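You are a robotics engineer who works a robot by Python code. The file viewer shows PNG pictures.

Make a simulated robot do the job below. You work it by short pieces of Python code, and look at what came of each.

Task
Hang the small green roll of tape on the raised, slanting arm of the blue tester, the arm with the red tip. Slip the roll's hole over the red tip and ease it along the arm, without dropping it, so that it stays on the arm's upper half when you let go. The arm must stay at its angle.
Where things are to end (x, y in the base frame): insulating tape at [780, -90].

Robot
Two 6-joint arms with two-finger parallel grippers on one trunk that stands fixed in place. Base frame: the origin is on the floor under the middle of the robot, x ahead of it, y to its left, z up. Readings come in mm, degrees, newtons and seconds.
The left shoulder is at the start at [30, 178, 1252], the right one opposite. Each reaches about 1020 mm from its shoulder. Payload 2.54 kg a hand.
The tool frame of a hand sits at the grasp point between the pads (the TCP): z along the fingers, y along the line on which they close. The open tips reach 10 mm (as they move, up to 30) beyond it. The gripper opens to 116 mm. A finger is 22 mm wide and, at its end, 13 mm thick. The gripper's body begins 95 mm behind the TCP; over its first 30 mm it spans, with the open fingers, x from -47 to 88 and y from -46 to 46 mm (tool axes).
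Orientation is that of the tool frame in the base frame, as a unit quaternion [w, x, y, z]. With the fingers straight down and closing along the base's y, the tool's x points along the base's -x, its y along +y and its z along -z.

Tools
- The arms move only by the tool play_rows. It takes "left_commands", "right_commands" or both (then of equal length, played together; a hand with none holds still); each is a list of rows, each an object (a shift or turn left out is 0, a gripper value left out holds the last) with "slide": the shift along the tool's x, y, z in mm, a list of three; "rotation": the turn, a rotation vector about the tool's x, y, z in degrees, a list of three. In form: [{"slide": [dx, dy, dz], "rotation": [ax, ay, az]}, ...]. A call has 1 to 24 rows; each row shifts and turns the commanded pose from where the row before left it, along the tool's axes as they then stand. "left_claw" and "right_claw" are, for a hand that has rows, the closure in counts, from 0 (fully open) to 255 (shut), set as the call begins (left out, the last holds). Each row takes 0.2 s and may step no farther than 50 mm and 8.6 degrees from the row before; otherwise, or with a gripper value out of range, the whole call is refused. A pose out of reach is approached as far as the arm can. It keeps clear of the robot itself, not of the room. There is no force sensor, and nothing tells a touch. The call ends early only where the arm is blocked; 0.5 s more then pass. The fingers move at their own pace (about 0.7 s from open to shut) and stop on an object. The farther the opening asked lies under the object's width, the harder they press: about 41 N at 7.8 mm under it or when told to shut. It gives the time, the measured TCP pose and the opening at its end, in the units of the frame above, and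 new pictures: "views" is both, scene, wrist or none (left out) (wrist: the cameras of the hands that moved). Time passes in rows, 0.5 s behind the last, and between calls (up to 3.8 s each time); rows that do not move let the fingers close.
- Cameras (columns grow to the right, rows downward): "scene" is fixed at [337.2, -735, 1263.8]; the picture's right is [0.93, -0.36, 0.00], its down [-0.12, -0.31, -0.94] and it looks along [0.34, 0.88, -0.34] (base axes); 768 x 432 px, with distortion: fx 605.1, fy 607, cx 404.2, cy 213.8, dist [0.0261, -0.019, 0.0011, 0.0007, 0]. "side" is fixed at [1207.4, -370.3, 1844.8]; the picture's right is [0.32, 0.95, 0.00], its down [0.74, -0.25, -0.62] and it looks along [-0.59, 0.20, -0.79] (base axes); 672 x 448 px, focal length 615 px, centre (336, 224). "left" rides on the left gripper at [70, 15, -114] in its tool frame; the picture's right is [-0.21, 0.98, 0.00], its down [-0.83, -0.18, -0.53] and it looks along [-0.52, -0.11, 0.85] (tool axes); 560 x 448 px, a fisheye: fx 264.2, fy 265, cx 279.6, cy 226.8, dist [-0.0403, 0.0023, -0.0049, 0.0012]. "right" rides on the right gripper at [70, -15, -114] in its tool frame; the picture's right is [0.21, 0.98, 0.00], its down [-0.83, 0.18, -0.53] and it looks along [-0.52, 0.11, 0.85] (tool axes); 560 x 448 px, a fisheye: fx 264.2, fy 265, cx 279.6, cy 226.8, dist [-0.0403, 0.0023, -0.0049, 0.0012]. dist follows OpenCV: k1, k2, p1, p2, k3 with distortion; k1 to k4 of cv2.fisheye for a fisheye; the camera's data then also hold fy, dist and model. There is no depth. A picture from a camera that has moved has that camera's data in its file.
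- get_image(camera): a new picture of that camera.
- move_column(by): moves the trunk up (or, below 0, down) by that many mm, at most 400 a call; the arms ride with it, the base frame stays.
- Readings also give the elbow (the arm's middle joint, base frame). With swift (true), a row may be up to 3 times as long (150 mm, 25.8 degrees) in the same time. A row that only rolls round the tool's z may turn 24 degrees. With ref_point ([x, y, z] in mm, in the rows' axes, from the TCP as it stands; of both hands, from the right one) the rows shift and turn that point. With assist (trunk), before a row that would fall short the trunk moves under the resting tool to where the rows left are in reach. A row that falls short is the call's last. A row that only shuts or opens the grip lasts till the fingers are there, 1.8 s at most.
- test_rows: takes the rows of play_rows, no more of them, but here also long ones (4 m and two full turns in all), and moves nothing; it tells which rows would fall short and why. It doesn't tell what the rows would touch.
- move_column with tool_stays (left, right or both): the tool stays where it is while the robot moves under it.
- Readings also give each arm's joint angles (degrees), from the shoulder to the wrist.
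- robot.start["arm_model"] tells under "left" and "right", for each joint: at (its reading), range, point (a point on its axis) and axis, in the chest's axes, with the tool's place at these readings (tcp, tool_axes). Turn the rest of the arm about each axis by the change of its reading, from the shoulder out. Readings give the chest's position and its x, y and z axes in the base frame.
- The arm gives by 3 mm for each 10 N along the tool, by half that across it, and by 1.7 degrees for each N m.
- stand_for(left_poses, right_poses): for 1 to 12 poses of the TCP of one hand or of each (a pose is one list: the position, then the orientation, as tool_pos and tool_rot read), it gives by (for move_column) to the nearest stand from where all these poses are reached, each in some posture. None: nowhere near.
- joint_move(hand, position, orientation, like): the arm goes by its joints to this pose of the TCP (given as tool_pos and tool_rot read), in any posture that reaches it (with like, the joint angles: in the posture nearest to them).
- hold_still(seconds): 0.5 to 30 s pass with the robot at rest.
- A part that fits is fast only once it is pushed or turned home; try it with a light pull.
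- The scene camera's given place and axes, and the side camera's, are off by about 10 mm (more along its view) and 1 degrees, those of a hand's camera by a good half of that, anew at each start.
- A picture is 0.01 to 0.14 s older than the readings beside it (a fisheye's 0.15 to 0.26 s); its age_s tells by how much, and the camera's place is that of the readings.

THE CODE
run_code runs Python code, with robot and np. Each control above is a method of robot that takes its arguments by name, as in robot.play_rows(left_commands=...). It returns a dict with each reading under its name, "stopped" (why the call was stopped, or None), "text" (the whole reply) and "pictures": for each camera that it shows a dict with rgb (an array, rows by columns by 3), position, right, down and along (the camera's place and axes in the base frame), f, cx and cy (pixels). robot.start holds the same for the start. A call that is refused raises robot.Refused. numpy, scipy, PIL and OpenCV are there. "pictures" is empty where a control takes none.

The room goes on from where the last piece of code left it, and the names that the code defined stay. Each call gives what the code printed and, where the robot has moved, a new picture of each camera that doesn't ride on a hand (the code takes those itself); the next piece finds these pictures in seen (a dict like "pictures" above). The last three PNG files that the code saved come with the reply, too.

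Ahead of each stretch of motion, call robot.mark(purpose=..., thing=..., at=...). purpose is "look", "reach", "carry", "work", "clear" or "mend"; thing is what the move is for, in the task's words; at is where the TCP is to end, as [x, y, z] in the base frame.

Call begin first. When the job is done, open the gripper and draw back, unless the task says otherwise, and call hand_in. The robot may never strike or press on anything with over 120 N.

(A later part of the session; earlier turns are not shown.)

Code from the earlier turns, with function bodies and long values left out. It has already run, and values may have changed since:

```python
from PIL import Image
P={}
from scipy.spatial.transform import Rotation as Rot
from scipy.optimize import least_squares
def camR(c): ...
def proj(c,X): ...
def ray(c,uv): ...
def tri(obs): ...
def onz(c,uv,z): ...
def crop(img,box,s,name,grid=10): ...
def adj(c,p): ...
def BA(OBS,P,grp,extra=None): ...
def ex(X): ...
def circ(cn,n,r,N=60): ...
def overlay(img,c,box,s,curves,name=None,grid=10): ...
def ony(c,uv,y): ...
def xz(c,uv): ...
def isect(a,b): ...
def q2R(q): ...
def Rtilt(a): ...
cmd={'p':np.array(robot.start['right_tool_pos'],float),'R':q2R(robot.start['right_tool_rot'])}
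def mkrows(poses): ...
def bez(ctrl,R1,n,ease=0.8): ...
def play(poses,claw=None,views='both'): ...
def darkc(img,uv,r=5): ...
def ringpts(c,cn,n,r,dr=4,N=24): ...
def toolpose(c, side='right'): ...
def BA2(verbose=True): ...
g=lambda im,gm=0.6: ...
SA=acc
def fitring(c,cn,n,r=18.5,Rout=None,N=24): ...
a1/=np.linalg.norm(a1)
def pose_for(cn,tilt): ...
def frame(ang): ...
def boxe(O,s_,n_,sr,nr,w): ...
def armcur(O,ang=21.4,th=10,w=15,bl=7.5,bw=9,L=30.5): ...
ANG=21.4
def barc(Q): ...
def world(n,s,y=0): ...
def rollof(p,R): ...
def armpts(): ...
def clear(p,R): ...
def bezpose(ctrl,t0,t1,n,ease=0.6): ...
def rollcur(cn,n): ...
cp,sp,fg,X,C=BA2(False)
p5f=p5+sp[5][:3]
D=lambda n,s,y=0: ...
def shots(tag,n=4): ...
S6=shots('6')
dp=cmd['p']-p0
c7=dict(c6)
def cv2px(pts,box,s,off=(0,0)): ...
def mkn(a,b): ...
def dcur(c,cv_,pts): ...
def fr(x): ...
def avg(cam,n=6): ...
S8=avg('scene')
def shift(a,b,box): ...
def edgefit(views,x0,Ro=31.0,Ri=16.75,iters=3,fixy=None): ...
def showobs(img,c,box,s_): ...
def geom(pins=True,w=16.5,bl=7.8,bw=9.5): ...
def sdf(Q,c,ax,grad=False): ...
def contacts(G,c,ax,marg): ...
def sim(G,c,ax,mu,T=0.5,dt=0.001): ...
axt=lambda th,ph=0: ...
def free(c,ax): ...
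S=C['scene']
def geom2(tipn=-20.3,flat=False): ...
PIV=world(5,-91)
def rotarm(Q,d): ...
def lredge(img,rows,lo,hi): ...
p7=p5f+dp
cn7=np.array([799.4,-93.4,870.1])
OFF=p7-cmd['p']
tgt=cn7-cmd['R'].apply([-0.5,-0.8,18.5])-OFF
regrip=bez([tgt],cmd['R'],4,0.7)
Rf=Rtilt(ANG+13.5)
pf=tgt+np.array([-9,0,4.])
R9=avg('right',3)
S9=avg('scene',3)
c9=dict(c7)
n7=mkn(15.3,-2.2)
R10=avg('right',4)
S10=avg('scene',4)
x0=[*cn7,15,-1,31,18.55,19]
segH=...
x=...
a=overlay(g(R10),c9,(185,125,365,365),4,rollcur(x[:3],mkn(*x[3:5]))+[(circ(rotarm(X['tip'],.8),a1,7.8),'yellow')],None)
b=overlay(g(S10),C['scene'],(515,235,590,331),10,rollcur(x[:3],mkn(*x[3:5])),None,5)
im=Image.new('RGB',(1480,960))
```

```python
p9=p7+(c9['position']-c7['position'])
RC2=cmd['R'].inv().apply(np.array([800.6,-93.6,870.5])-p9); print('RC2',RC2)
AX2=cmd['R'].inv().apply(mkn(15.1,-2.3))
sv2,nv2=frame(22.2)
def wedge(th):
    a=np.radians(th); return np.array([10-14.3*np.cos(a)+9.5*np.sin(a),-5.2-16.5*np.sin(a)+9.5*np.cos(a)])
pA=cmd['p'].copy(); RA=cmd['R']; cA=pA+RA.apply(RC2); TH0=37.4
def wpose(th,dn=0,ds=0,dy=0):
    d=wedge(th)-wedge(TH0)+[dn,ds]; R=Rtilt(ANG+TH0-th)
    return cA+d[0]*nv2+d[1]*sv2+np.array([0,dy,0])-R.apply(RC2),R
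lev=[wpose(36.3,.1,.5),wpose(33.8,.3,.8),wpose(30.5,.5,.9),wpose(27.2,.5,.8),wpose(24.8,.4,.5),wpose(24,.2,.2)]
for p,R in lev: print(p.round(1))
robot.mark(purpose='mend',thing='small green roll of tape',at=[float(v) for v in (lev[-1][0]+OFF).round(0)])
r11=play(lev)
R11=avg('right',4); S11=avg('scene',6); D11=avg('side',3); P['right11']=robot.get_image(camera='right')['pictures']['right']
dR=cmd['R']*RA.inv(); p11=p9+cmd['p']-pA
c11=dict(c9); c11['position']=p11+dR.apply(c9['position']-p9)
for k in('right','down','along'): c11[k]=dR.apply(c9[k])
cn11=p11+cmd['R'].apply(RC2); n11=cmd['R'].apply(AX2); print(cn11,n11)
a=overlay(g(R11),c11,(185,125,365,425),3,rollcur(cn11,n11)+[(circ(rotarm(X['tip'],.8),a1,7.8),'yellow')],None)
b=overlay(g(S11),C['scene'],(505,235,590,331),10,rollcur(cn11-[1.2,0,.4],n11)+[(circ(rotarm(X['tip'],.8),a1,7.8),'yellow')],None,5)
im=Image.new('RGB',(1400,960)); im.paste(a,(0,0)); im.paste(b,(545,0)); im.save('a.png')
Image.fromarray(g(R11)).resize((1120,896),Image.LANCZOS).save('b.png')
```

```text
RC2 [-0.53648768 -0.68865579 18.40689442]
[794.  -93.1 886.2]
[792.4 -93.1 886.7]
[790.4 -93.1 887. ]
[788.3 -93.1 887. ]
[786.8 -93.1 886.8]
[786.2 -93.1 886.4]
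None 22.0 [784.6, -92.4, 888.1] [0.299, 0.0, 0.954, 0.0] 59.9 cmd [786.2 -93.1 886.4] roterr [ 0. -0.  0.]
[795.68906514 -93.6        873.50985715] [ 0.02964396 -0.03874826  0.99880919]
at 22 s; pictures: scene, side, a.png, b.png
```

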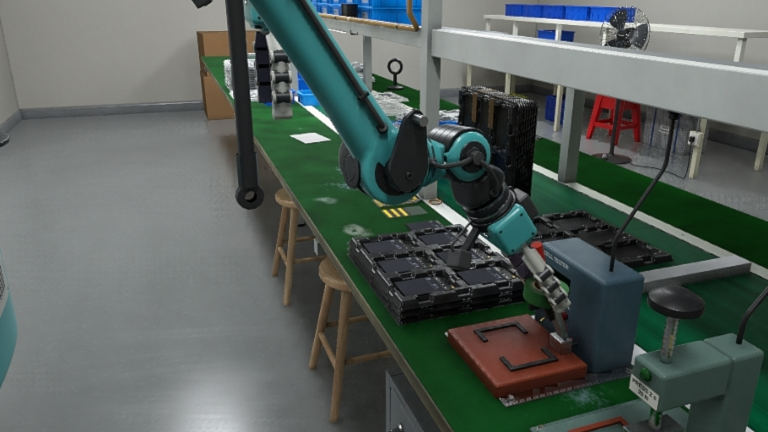

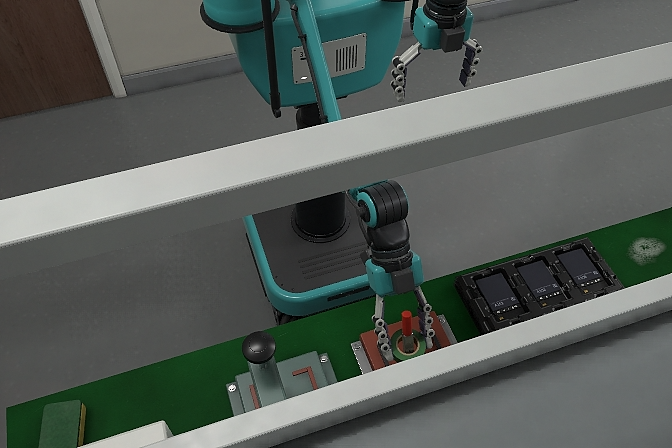

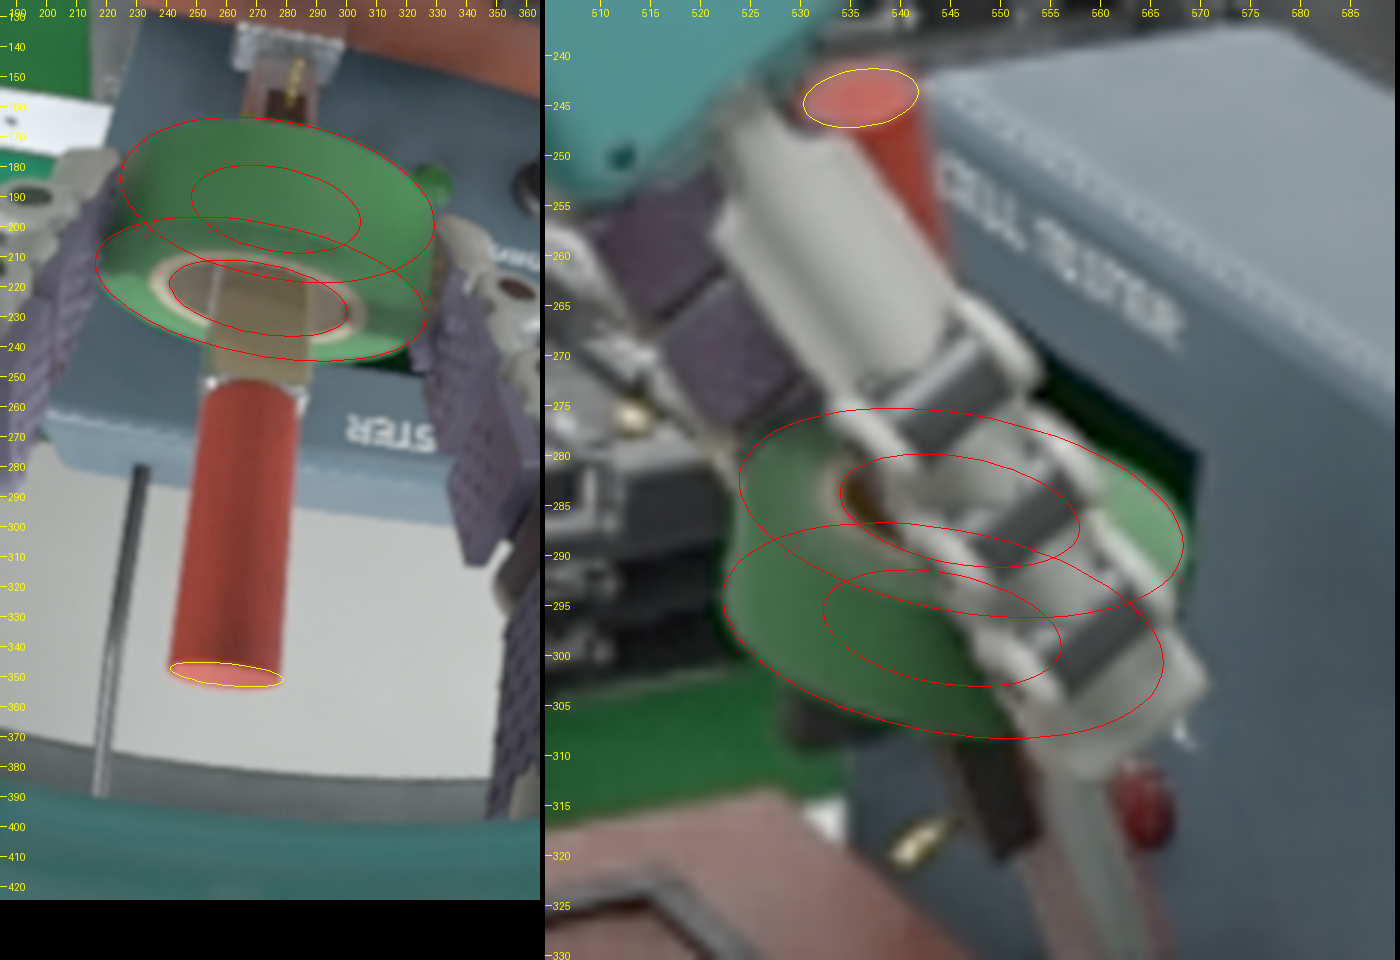

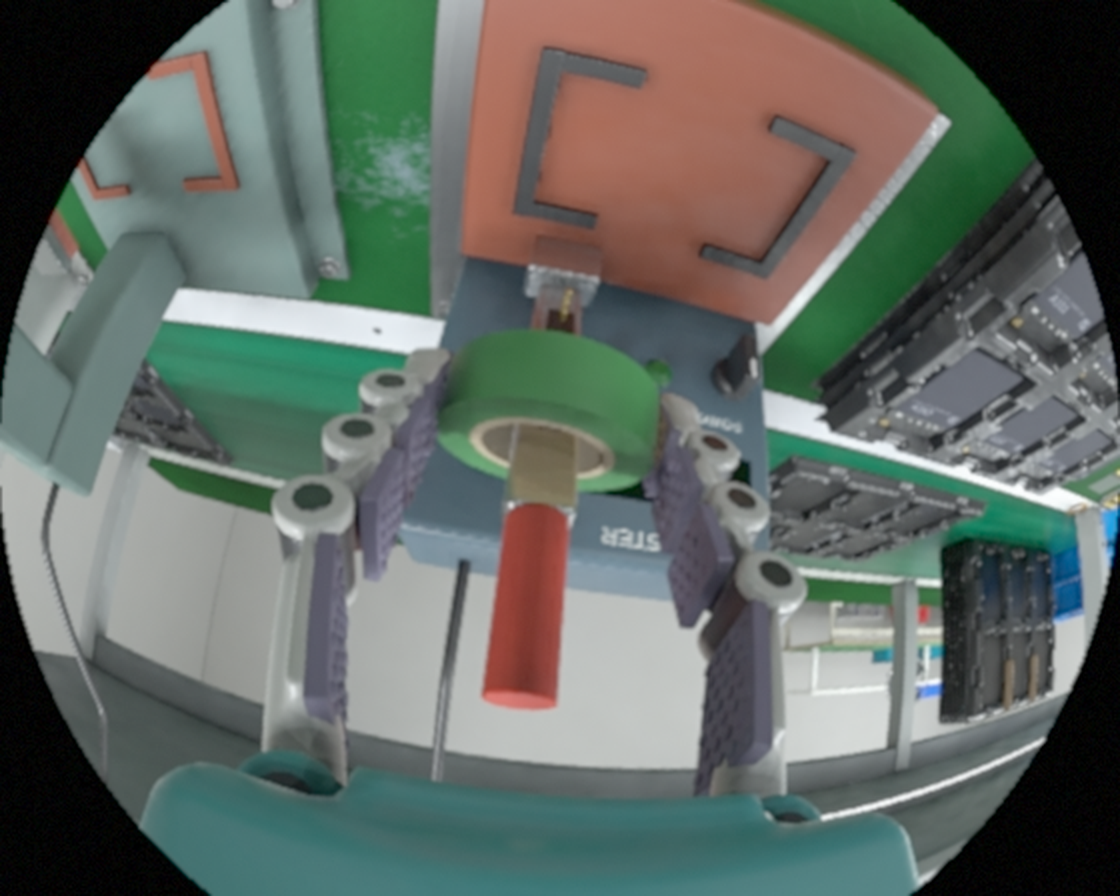

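```python
def scenefit(img,cn,al,segs,fixang=True):
    x=np.array([*cn,al,-2.2,31,18.55,19.]); xx,s,obs,cpt=edgefit([(C['scene'],img,segs,2)],x,iters=1,fixy=cn[1])
    def f(d):
        y=x.copy(); y[0]+=d[0]; y[2]+=d[1]
        return np.array([(proj(c,cpt(y,k,t))[0]-p)@nn-d[2]*np.sign((p-proj(c,cn)[0])@nn)*-1 for c,k,t,p,nn,w in obs]+[d[2]/0.5])
    s=least_squares(f,[0,0,0],loss='soft_l1',f_scale=0.2)
    return cn+np.array([s.x[0],0,s.x[1]]),s.x[2],np.std(s.fun),len(obs)
o2=scenefit(S8,np.array([799.4,-93.5,870]),15.2,[('bo',range(-50,135,4)),('to',range(-85,-45,4))]); print('before',o2,barc(o2[0]))
o3=scenefit(S11,np.array([794.5,-93.5,873.1]),1.7,[('bo',range(-45,70,4)),('to',range(-85,-35,4)),('to',range(165,205,4))]); print('now',o3,barc(o3[0]))
print(barc(o3[0])-barc(o2[0]),wedge(24)-wedge(37.4))
def tipc(img):
    b=img[238:250,528:546].astype(float); w=np.clip(b[...,0]-b[...,1]-25,0,None)*(b[...,0]>0.8*np.percentile(b[...,0],90))
    ys,xs=np.mgrid[238:250,528:546]; w=(w>0)*1.; return (w*xs).sum()/w.sum(),(w*ys).sum()/w.sum()
print(tipc(SA),tipc(S11))
im=Image.new('RGB',(1440,720))
for i,I in enumerate([SA,S8,S11]): im.paste(crop(g(I),(524,234,554,279),16,None,5),(480*i,0))
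im.save('a.png')
crop(g(D11),(380,305,435,365),14,'b.png',5)
```

```text
before (array([800.00183926, -93.5       , 869.46718996]), np.float64(0.14584102650454667), np.float64(0.4025488845657259), 57) [ 4.25621379 -9.97341242 -0.3       ]
now (array([794.67821182, -93.5       , 873.167471  ]), np.float64(0.0815609324571485), np.float64(0.4431146177719075), 48) [ 0.64976615 -4.58577618 -0.3       ]
[-3.60644764  5.38763625  0.        ] [-3.60964334  4.4422897 ]
(np.float64(537.4285714285714), np.float64(243.55102040816325)) (np.float64(536.2692307692307), np.float64(244.6153846153846))
at 22 s; pictures: a.png, b.png
```

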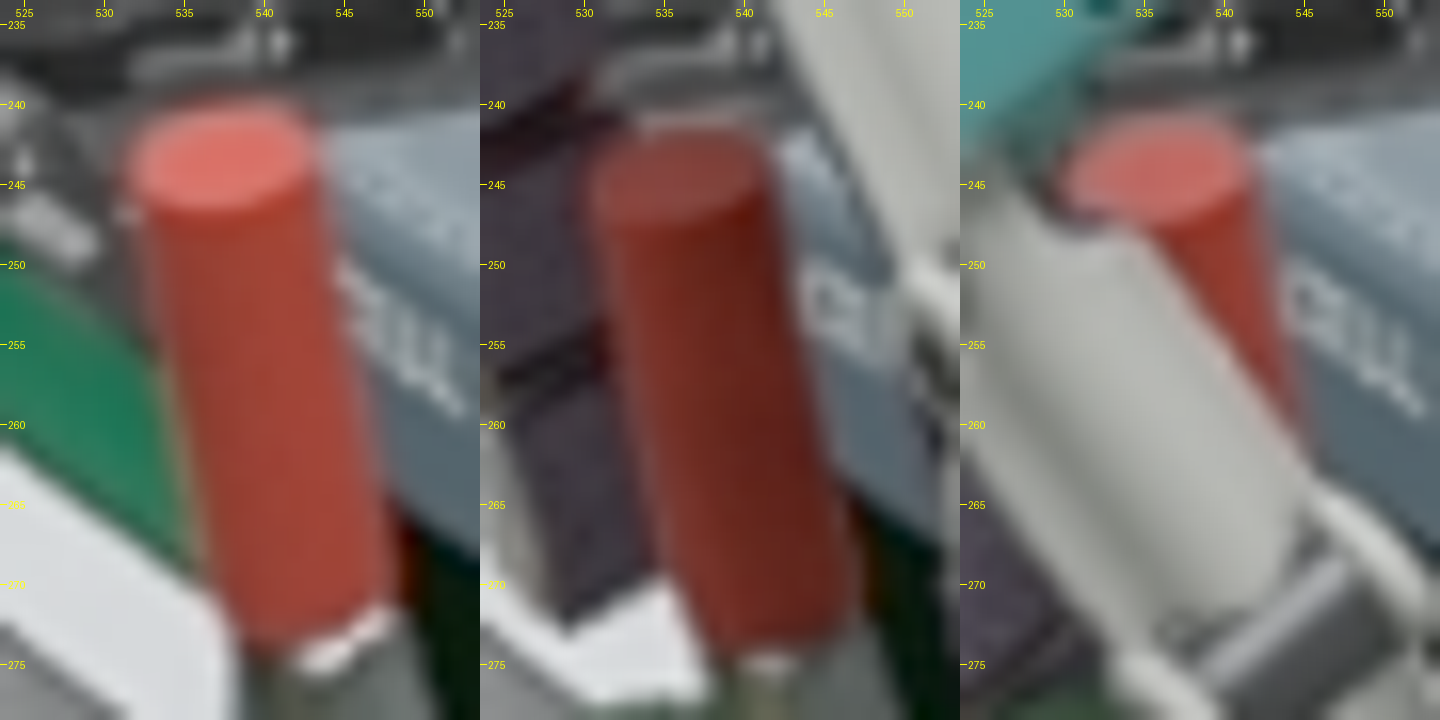

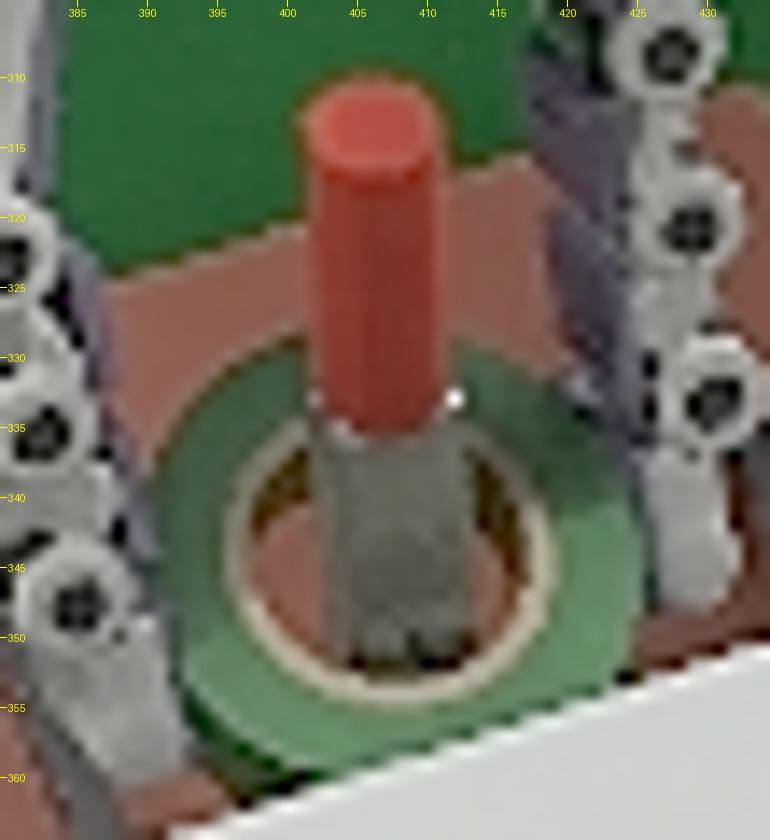

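```python
robot.mark(purpose='clear',thing='small green roll of tape',at=[785,-92.5,888])
r12=play([(cmd['p'].copy(),cmd['R'])]*2,claw=80)
R12=avg('right',4); S12=avg('scene',6)
x,s,obs,cpt=edgefit([(c11,R11,segH,1.5)],[*cn11,1.7,-2.2,31,18.55,19]); print('held',x.round(1),barc(x[:3]).round(1),len(obs),np.std(s.fun).round(2))
x,s,obs,cpt=edgefit([(c11,R12,segH,1.5)],[*cn11,3,-2.2,31,18.55,19],iters=5); print('free',x.round(1),barc(x[:3]).round(1),len(obs),np.std(s.fun).round(2))
a=overlay(g(R12),c11,(185,125,365,365),4,rollcur(cn11,n11)+[(circ(rotarm(X['tip'],.8),a1,7.8),'yellow')],None)
b=overlay(g(S12),C['scene'],(505,235,590,331),10,rollcur(o3[0],n11)+[(circ(rotarm(X['tip'],.8),a1,7.8),'yellow')],None,5)
im=Image.new('RGB',(1580,960)); im.paste(a,(0,0)); im.paste(b,(725,0)); im.save('a.png')
```

```text
None 23.0 [784.4, -92.0, 888.2] [0.299, 0.0, 0.954, 0.0] 78.7 cmd [786.2 -93.1 886.4] roterr [ 0. -0.  0.]
held [795.3 -93.5 874.1   1.9  -2.1  31.   18.6  18.9] [ 1.5 -4.  -0.3] 65 0.33
free [800.3 -90.3 872.    3.1  -5.9  30.9  19.4  19. ] [ 5.5 -7.7  2.9] 40 1.7
at 23 s; pictures: scene, side, a.png
```

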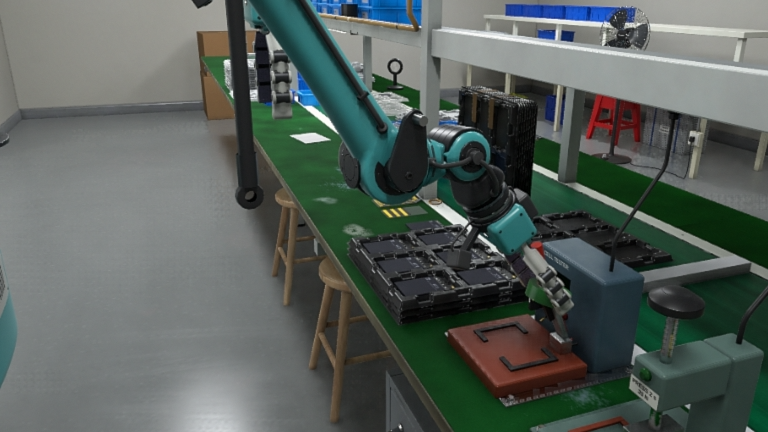

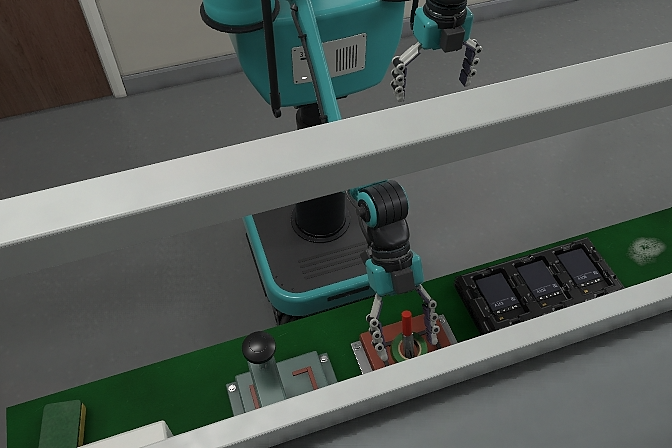

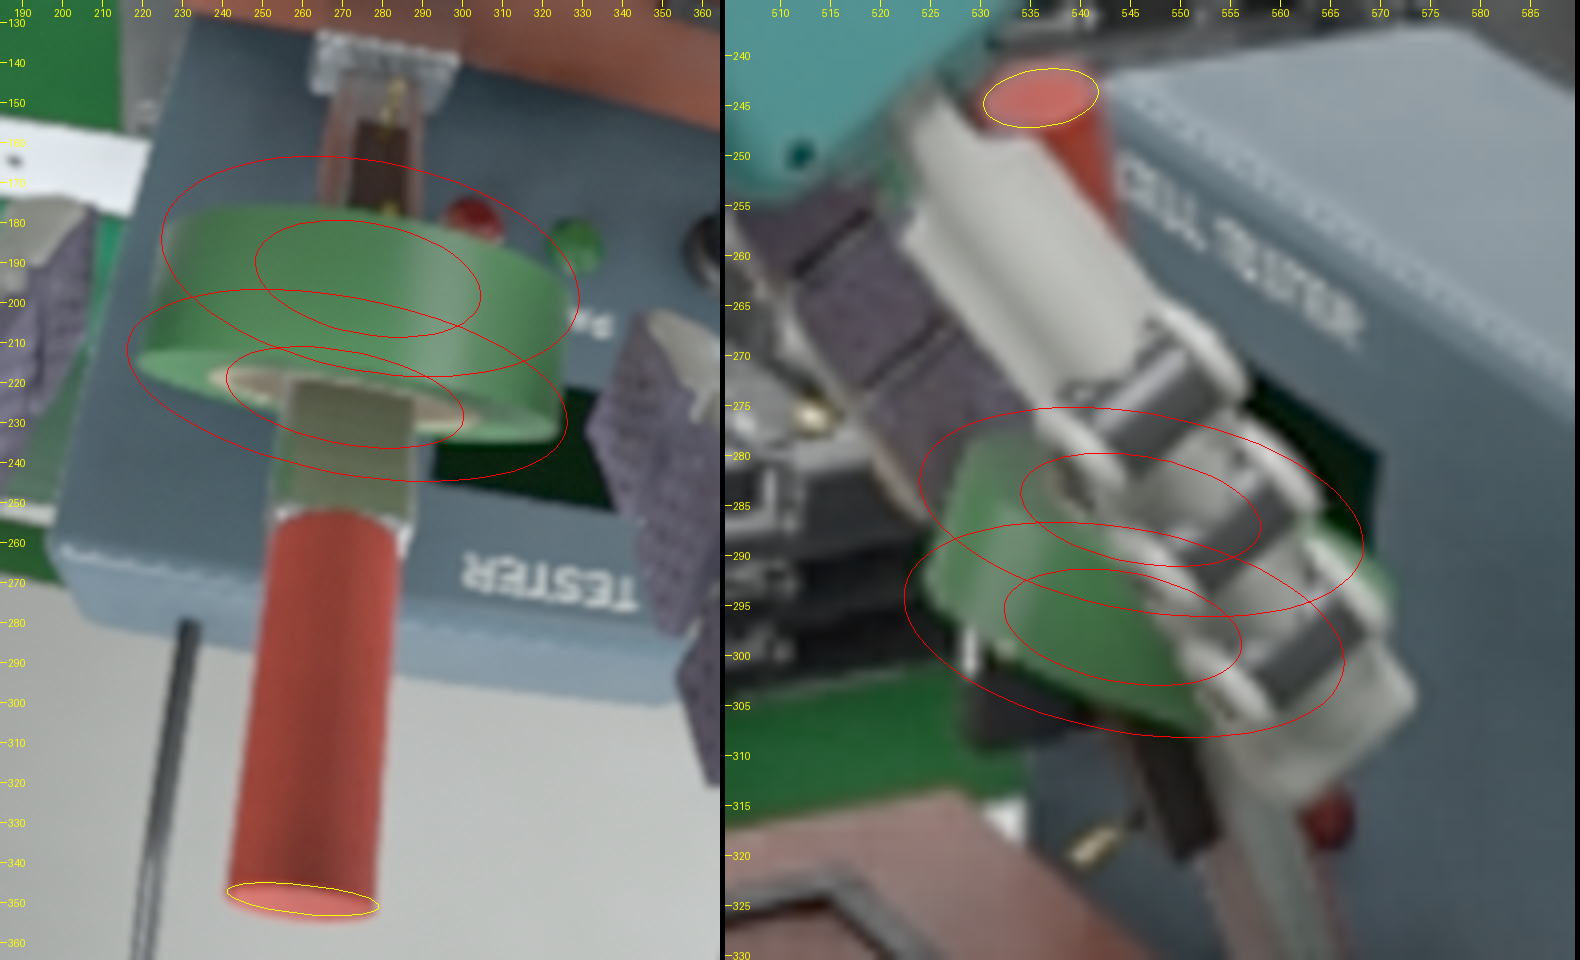

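```python
zt=cmd['R'].apply([0,0,1]); p0=cmd['p'].copy()
pend=np.array([640,-110,1050.])
back=bez([p0-zt*110,pend],Rtilt(20),9,0.75)
print(np.round([np.linalg.norm(r['slide']) for r in mkrows(back)],1))
robot.mark(purpose='clear',thing='small green roll of tape',at=[638,-109,1051])
r13=play(back,claw=0)
S13=avg('scene',6); P['right13']=robot.get_image(camera='right')['pictures']['right']; R13=avg('right',3)
segS=[('bo',range(-50,135,4)),('to',list(range(-85,-45,4))+list(range(165,215,4)))]
o4=scenefit(S13,np.array([799.6,-93.5,869.8]),15.2,segS); print('end',o4,barc(o4[0]))
print('tip',tipc(SA),tipc(S13))
a=overlay(g(S13),C['scene'],(505,230,600,365),7,rollcur(o4[0],mkn(15.2,-2.2))[:0]+[(np.array([world(5,-94),X['redb'],X['tip']]),'yellow'),(np.array([world(-15,-10),world(25,-10)]),'cyan')],'a.png')
crop(g(R13),(200,130,380,310),5,'b.png')
```

```text
[ 7.6 15.5 27.7 38.3 42.6 38.3 27.7 15.5  7.6]
None 25.4 [637.5, -108.8, 1052.3] [0.175, -0.002, 0.985, 0.0] 115.8 cmd [ 640. -110. 1050.] roterr [-0.04 -0.15 -0.23]
end (array([798.84148691, -93.5       , 870.23748567]), np.float64(-0.2526468872075275), np.float64(0.6833116847425855), 68) [ 3.45692402 -8.83283849 -0.3       ]
tip (np.float64(537.4285714285714), np.float64(243.55102040816325)) (np.float64(535.76), np.float64(244.62))
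at 25 s; pictures: scene, side, a.png, b.png
```

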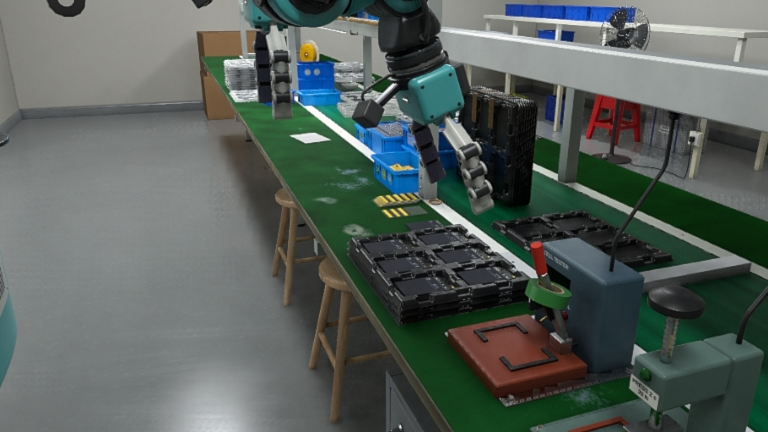

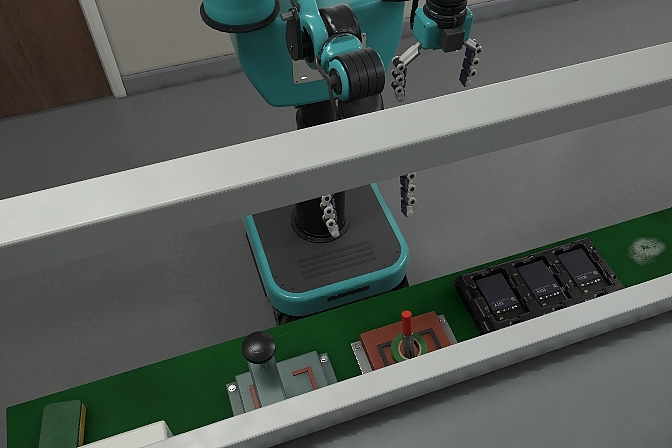

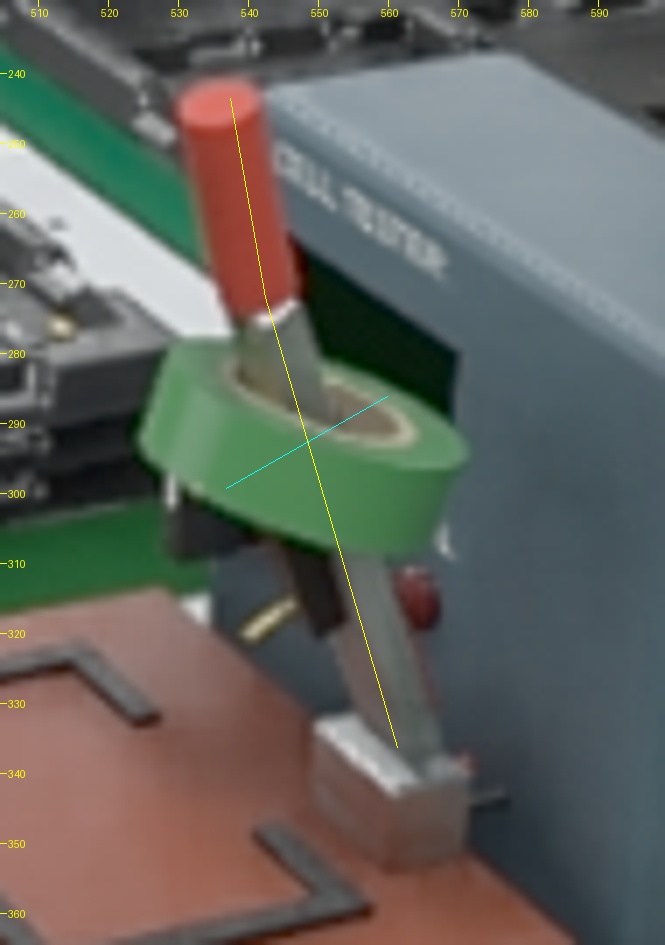

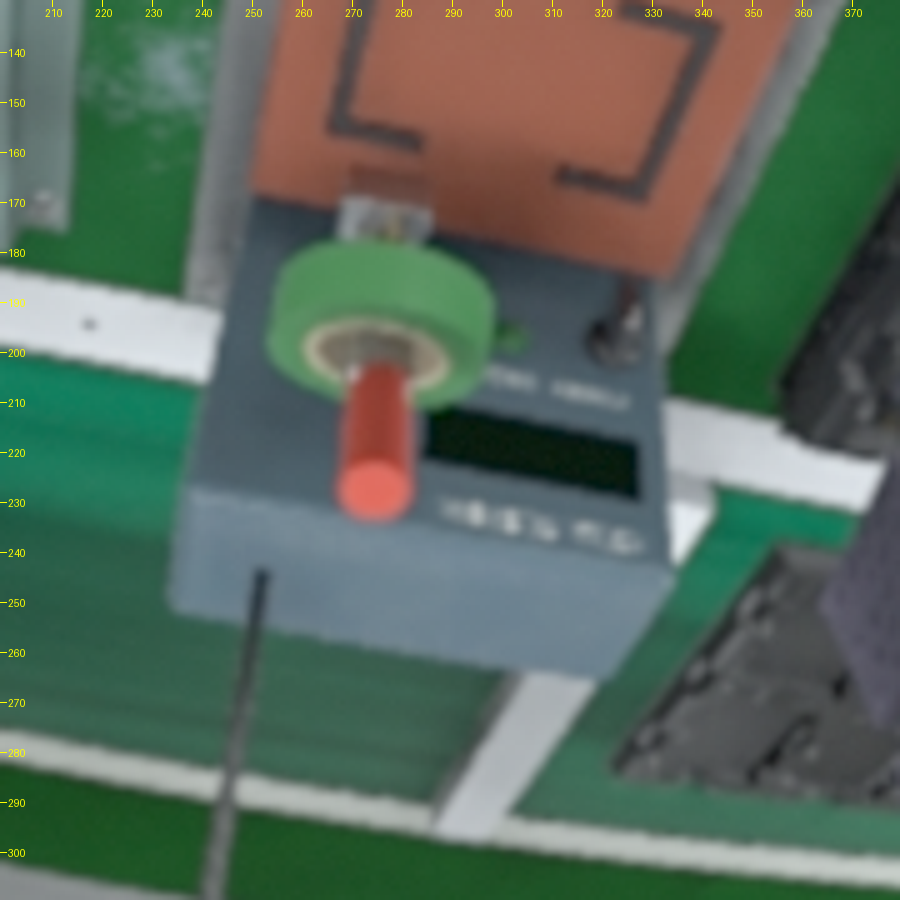

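Request:
hand_in()

```text
Handed in.
```

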